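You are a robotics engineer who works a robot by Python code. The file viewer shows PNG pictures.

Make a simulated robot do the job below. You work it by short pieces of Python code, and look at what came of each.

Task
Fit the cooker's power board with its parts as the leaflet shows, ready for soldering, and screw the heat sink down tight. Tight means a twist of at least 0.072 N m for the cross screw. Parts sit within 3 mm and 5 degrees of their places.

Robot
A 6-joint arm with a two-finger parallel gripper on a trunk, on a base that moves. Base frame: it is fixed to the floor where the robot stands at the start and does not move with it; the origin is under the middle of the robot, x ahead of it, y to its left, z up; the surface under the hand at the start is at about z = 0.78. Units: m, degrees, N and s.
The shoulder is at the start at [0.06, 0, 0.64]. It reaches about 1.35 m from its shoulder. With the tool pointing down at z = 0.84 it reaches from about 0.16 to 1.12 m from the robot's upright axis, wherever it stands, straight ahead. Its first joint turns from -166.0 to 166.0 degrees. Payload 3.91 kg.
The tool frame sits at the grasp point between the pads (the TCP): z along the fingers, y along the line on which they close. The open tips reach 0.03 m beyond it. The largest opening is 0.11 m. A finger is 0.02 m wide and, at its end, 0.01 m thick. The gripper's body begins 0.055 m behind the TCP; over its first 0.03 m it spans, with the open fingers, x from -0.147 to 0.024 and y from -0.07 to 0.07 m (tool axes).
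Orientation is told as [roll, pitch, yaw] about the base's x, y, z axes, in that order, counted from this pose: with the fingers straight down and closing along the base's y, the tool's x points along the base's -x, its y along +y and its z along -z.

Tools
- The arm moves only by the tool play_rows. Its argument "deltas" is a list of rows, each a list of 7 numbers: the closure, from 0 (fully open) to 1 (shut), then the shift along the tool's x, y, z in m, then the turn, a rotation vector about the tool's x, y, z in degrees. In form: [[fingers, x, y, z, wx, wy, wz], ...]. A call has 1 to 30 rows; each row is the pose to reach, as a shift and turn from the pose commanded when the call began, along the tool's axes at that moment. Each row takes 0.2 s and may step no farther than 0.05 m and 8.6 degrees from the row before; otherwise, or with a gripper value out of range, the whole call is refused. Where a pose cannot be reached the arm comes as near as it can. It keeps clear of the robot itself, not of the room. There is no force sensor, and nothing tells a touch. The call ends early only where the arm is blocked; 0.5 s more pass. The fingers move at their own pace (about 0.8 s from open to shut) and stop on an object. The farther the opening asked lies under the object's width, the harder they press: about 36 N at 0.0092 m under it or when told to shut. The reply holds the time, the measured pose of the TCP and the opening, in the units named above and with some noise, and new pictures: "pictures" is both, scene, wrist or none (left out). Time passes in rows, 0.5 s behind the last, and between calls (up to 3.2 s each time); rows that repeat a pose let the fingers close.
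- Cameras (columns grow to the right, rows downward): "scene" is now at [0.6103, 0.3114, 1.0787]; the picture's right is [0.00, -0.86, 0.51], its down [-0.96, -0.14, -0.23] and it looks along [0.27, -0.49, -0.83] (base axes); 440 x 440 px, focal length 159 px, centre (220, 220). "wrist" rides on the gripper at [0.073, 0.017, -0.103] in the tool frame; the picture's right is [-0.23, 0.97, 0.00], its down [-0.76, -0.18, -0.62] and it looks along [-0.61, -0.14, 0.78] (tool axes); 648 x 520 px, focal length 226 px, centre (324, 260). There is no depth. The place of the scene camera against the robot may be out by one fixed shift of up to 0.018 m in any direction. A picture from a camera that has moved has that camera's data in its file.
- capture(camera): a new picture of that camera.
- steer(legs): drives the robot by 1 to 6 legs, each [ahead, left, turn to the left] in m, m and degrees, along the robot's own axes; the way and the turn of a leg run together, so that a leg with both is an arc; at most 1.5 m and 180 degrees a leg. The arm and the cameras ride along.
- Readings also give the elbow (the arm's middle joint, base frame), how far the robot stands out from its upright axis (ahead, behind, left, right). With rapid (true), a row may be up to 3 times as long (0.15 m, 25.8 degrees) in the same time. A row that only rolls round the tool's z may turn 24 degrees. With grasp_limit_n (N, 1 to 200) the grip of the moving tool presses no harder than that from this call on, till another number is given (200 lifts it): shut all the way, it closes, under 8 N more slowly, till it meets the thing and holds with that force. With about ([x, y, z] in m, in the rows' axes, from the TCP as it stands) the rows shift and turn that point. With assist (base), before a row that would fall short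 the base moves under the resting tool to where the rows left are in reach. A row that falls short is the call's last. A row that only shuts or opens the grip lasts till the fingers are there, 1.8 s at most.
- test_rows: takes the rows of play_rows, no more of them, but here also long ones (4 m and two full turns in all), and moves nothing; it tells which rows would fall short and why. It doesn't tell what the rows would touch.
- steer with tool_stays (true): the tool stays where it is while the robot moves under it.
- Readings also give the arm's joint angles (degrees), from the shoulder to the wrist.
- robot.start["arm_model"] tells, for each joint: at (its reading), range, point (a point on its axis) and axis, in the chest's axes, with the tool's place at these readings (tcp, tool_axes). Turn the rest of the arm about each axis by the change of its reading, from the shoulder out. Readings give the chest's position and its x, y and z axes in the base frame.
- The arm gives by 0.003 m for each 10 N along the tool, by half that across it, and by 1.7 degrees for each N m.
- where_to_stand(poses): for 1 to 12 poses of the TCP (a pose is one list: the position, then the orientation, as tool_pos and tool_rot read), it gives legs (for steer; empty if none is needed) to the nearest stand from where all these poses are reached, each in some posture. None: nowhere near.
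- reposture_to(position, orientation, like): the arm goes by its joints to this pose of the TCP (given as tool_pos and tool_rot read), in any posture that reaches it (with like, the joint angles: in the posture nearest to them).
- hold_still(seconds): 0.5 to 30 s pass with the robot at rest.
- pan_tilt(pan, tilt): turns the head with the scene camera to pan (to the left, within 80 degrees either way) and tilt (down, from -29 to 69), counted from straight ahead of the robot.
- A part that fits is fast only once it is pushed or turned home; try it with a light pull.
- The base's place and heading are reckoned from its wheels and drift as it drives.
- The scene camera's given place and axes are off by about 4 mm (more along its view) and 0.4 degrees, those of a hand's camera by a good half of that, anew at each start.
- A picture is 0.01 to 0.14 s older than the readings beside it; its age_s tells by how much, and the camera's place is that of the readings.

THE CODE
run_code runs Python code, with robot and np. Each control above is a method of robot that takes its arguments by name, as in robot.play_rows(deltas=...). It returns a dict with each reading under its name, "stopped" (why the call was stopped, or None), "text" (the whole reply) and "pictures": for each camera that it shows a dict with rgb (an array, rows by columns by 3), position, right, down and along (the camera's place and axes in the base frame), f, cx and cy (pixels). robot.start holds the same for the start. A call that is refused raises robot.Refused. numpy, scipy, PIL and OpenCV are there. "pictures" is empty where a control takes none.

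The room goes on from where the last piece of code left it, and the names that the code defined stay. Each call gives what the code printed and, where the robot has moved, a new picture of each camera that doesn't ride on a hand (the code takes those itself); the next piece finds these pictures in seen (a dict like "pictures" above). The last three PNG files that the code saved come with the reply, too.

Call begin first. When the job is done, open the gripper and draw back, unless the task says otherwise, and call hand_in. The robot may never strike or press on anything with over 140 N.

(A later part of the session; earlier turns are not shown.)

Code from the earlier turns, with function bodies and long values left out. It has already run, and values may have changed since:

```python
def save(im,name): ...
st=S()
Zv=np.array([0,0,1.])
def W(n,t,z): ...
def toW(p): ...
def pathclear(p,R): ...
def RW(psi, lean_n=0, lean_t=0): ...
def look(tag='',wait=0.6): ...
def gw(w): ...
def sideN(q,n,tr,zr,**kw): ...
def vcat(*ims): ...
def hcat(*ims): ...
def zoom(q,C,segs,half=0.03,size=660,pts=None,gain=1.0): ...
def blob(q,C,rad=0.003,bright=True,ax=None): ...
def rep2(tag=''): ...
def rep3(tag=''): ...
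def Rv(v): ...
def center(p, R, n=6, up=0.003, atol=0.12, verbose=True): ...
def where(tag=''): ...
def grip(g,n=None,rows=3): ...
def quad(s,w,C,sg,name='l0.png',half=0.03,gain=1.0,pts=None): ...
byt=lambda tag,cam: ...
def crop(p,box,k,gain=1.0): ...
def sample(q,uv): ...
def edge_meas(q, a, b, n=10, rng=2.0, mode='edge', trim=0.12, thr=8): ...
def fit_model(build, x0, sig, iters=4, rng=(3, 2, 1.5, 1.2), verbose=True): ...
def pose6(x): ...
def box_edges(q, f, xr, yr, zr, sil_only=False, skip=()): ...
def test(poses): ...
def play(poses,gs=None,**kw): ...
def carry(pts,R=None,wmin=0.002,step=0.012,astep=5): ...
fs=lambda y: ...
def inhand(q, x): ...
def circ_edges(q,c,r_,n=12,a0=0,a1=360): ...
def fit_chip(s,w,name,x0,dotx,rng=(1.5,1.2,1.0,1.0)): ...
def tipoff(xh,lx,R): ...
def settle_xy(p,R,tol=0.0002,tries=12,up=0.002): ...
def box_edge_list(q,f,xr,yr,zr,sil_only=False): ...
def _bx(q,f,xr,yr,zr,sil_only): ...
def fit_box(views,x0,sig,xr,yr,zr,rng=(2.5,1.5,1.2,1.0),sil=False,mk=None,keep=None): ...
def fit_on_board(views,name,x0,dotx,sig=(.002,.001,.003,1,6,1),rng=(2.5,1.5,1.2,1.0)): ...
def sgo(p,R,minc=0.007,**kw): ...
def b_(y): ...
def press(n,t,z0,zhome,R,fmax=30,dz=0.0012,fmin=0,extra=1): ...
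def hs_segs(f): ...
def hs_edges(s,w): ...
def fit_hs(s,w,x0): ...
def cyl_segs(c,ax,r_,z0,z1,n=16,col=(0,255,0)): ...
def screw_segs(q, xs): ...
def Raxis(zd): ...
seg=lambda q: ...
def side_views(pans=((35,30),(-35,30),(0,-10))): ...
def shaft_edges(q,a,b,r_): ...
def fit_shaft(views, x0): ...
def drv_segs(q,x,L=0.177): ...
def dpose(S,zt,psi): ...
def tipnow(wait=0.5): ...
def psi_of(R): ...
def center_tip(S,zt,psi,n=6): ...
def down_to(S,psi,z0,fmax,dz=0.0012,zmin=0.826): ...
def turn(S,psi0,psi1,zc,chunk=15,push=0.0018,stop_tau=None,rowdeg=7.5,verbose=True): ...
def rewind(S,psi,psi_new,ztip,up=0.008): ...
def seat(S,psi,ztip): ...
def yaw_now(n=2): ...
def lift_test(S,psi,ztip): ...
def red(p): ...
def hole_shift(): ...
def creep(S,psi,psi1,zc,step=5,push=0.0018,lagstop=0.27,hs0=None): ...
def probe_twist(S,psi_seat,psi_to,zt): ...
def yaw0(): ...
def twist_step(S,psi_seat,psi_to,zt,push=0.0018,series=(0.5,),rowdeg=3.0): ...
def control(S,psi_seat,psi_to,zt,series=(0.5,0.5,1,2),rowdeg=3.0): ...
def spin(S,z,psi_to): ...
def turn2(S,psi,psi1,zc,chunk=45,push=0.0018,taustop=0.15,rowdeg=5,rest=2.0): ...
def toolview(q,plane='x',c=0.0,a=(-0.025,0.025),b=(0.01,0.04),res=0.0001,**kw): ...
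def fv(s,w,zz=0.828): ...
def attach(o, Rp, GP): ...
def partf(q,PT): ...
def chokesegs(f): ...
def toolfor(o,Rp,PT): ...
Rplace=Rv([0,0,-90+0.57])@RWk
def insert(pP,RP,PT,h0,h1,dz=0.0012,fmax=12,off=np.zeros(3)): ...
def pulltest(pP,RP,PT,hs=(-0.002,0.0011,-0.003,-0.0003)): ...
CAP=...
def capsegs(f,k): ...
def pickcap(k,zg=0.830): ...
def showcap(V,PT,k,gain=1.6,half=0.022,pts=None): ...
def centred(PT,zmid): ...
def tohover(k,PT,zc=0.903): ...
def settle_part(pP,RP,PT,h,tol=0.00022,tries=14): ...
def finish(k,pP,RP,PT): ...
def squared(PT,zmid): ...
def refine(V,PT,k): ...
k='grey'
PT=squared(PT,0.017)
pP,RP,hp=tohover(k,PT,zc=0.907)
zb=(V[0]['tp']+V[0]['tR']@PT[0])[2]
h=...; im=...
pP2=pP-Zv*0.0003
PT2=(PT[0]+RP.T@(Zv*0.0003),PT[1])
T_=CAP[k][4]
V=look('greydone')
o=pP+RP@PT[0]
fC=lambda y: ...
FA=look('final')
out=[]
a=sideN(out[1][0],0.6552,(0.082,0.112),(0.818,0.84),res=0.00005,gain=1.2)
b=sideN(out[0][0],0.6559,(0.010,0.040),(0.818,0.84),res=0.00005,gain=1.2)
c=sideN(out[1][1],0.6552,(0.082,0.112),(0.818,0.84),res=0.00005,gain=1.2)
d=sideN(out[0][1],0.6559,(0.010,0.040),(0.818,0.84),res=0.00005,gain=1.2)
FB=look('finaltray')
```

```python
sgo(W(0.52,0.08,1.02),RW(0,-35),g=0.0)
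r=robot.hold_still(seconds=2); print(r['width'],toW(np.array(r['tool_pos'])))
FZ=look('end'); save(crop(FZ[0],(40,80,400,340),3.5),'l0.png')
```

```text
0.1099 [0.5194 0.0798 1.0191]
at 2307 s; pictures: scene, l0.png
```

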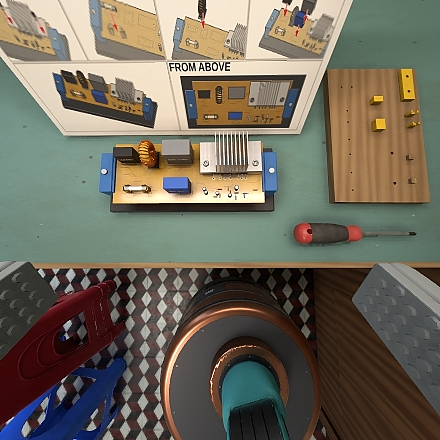

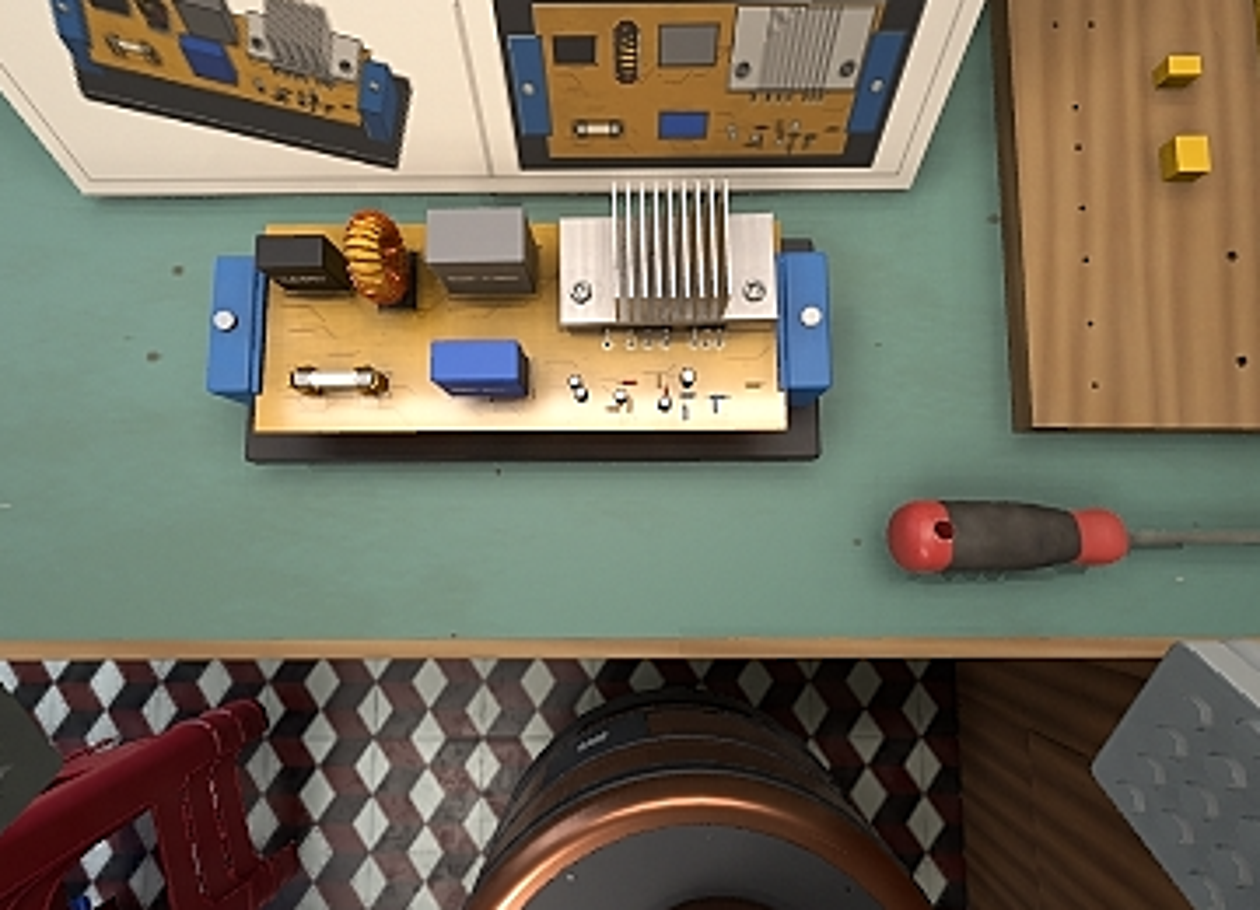

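Request:
hand_in()

```text
Handed in.
```

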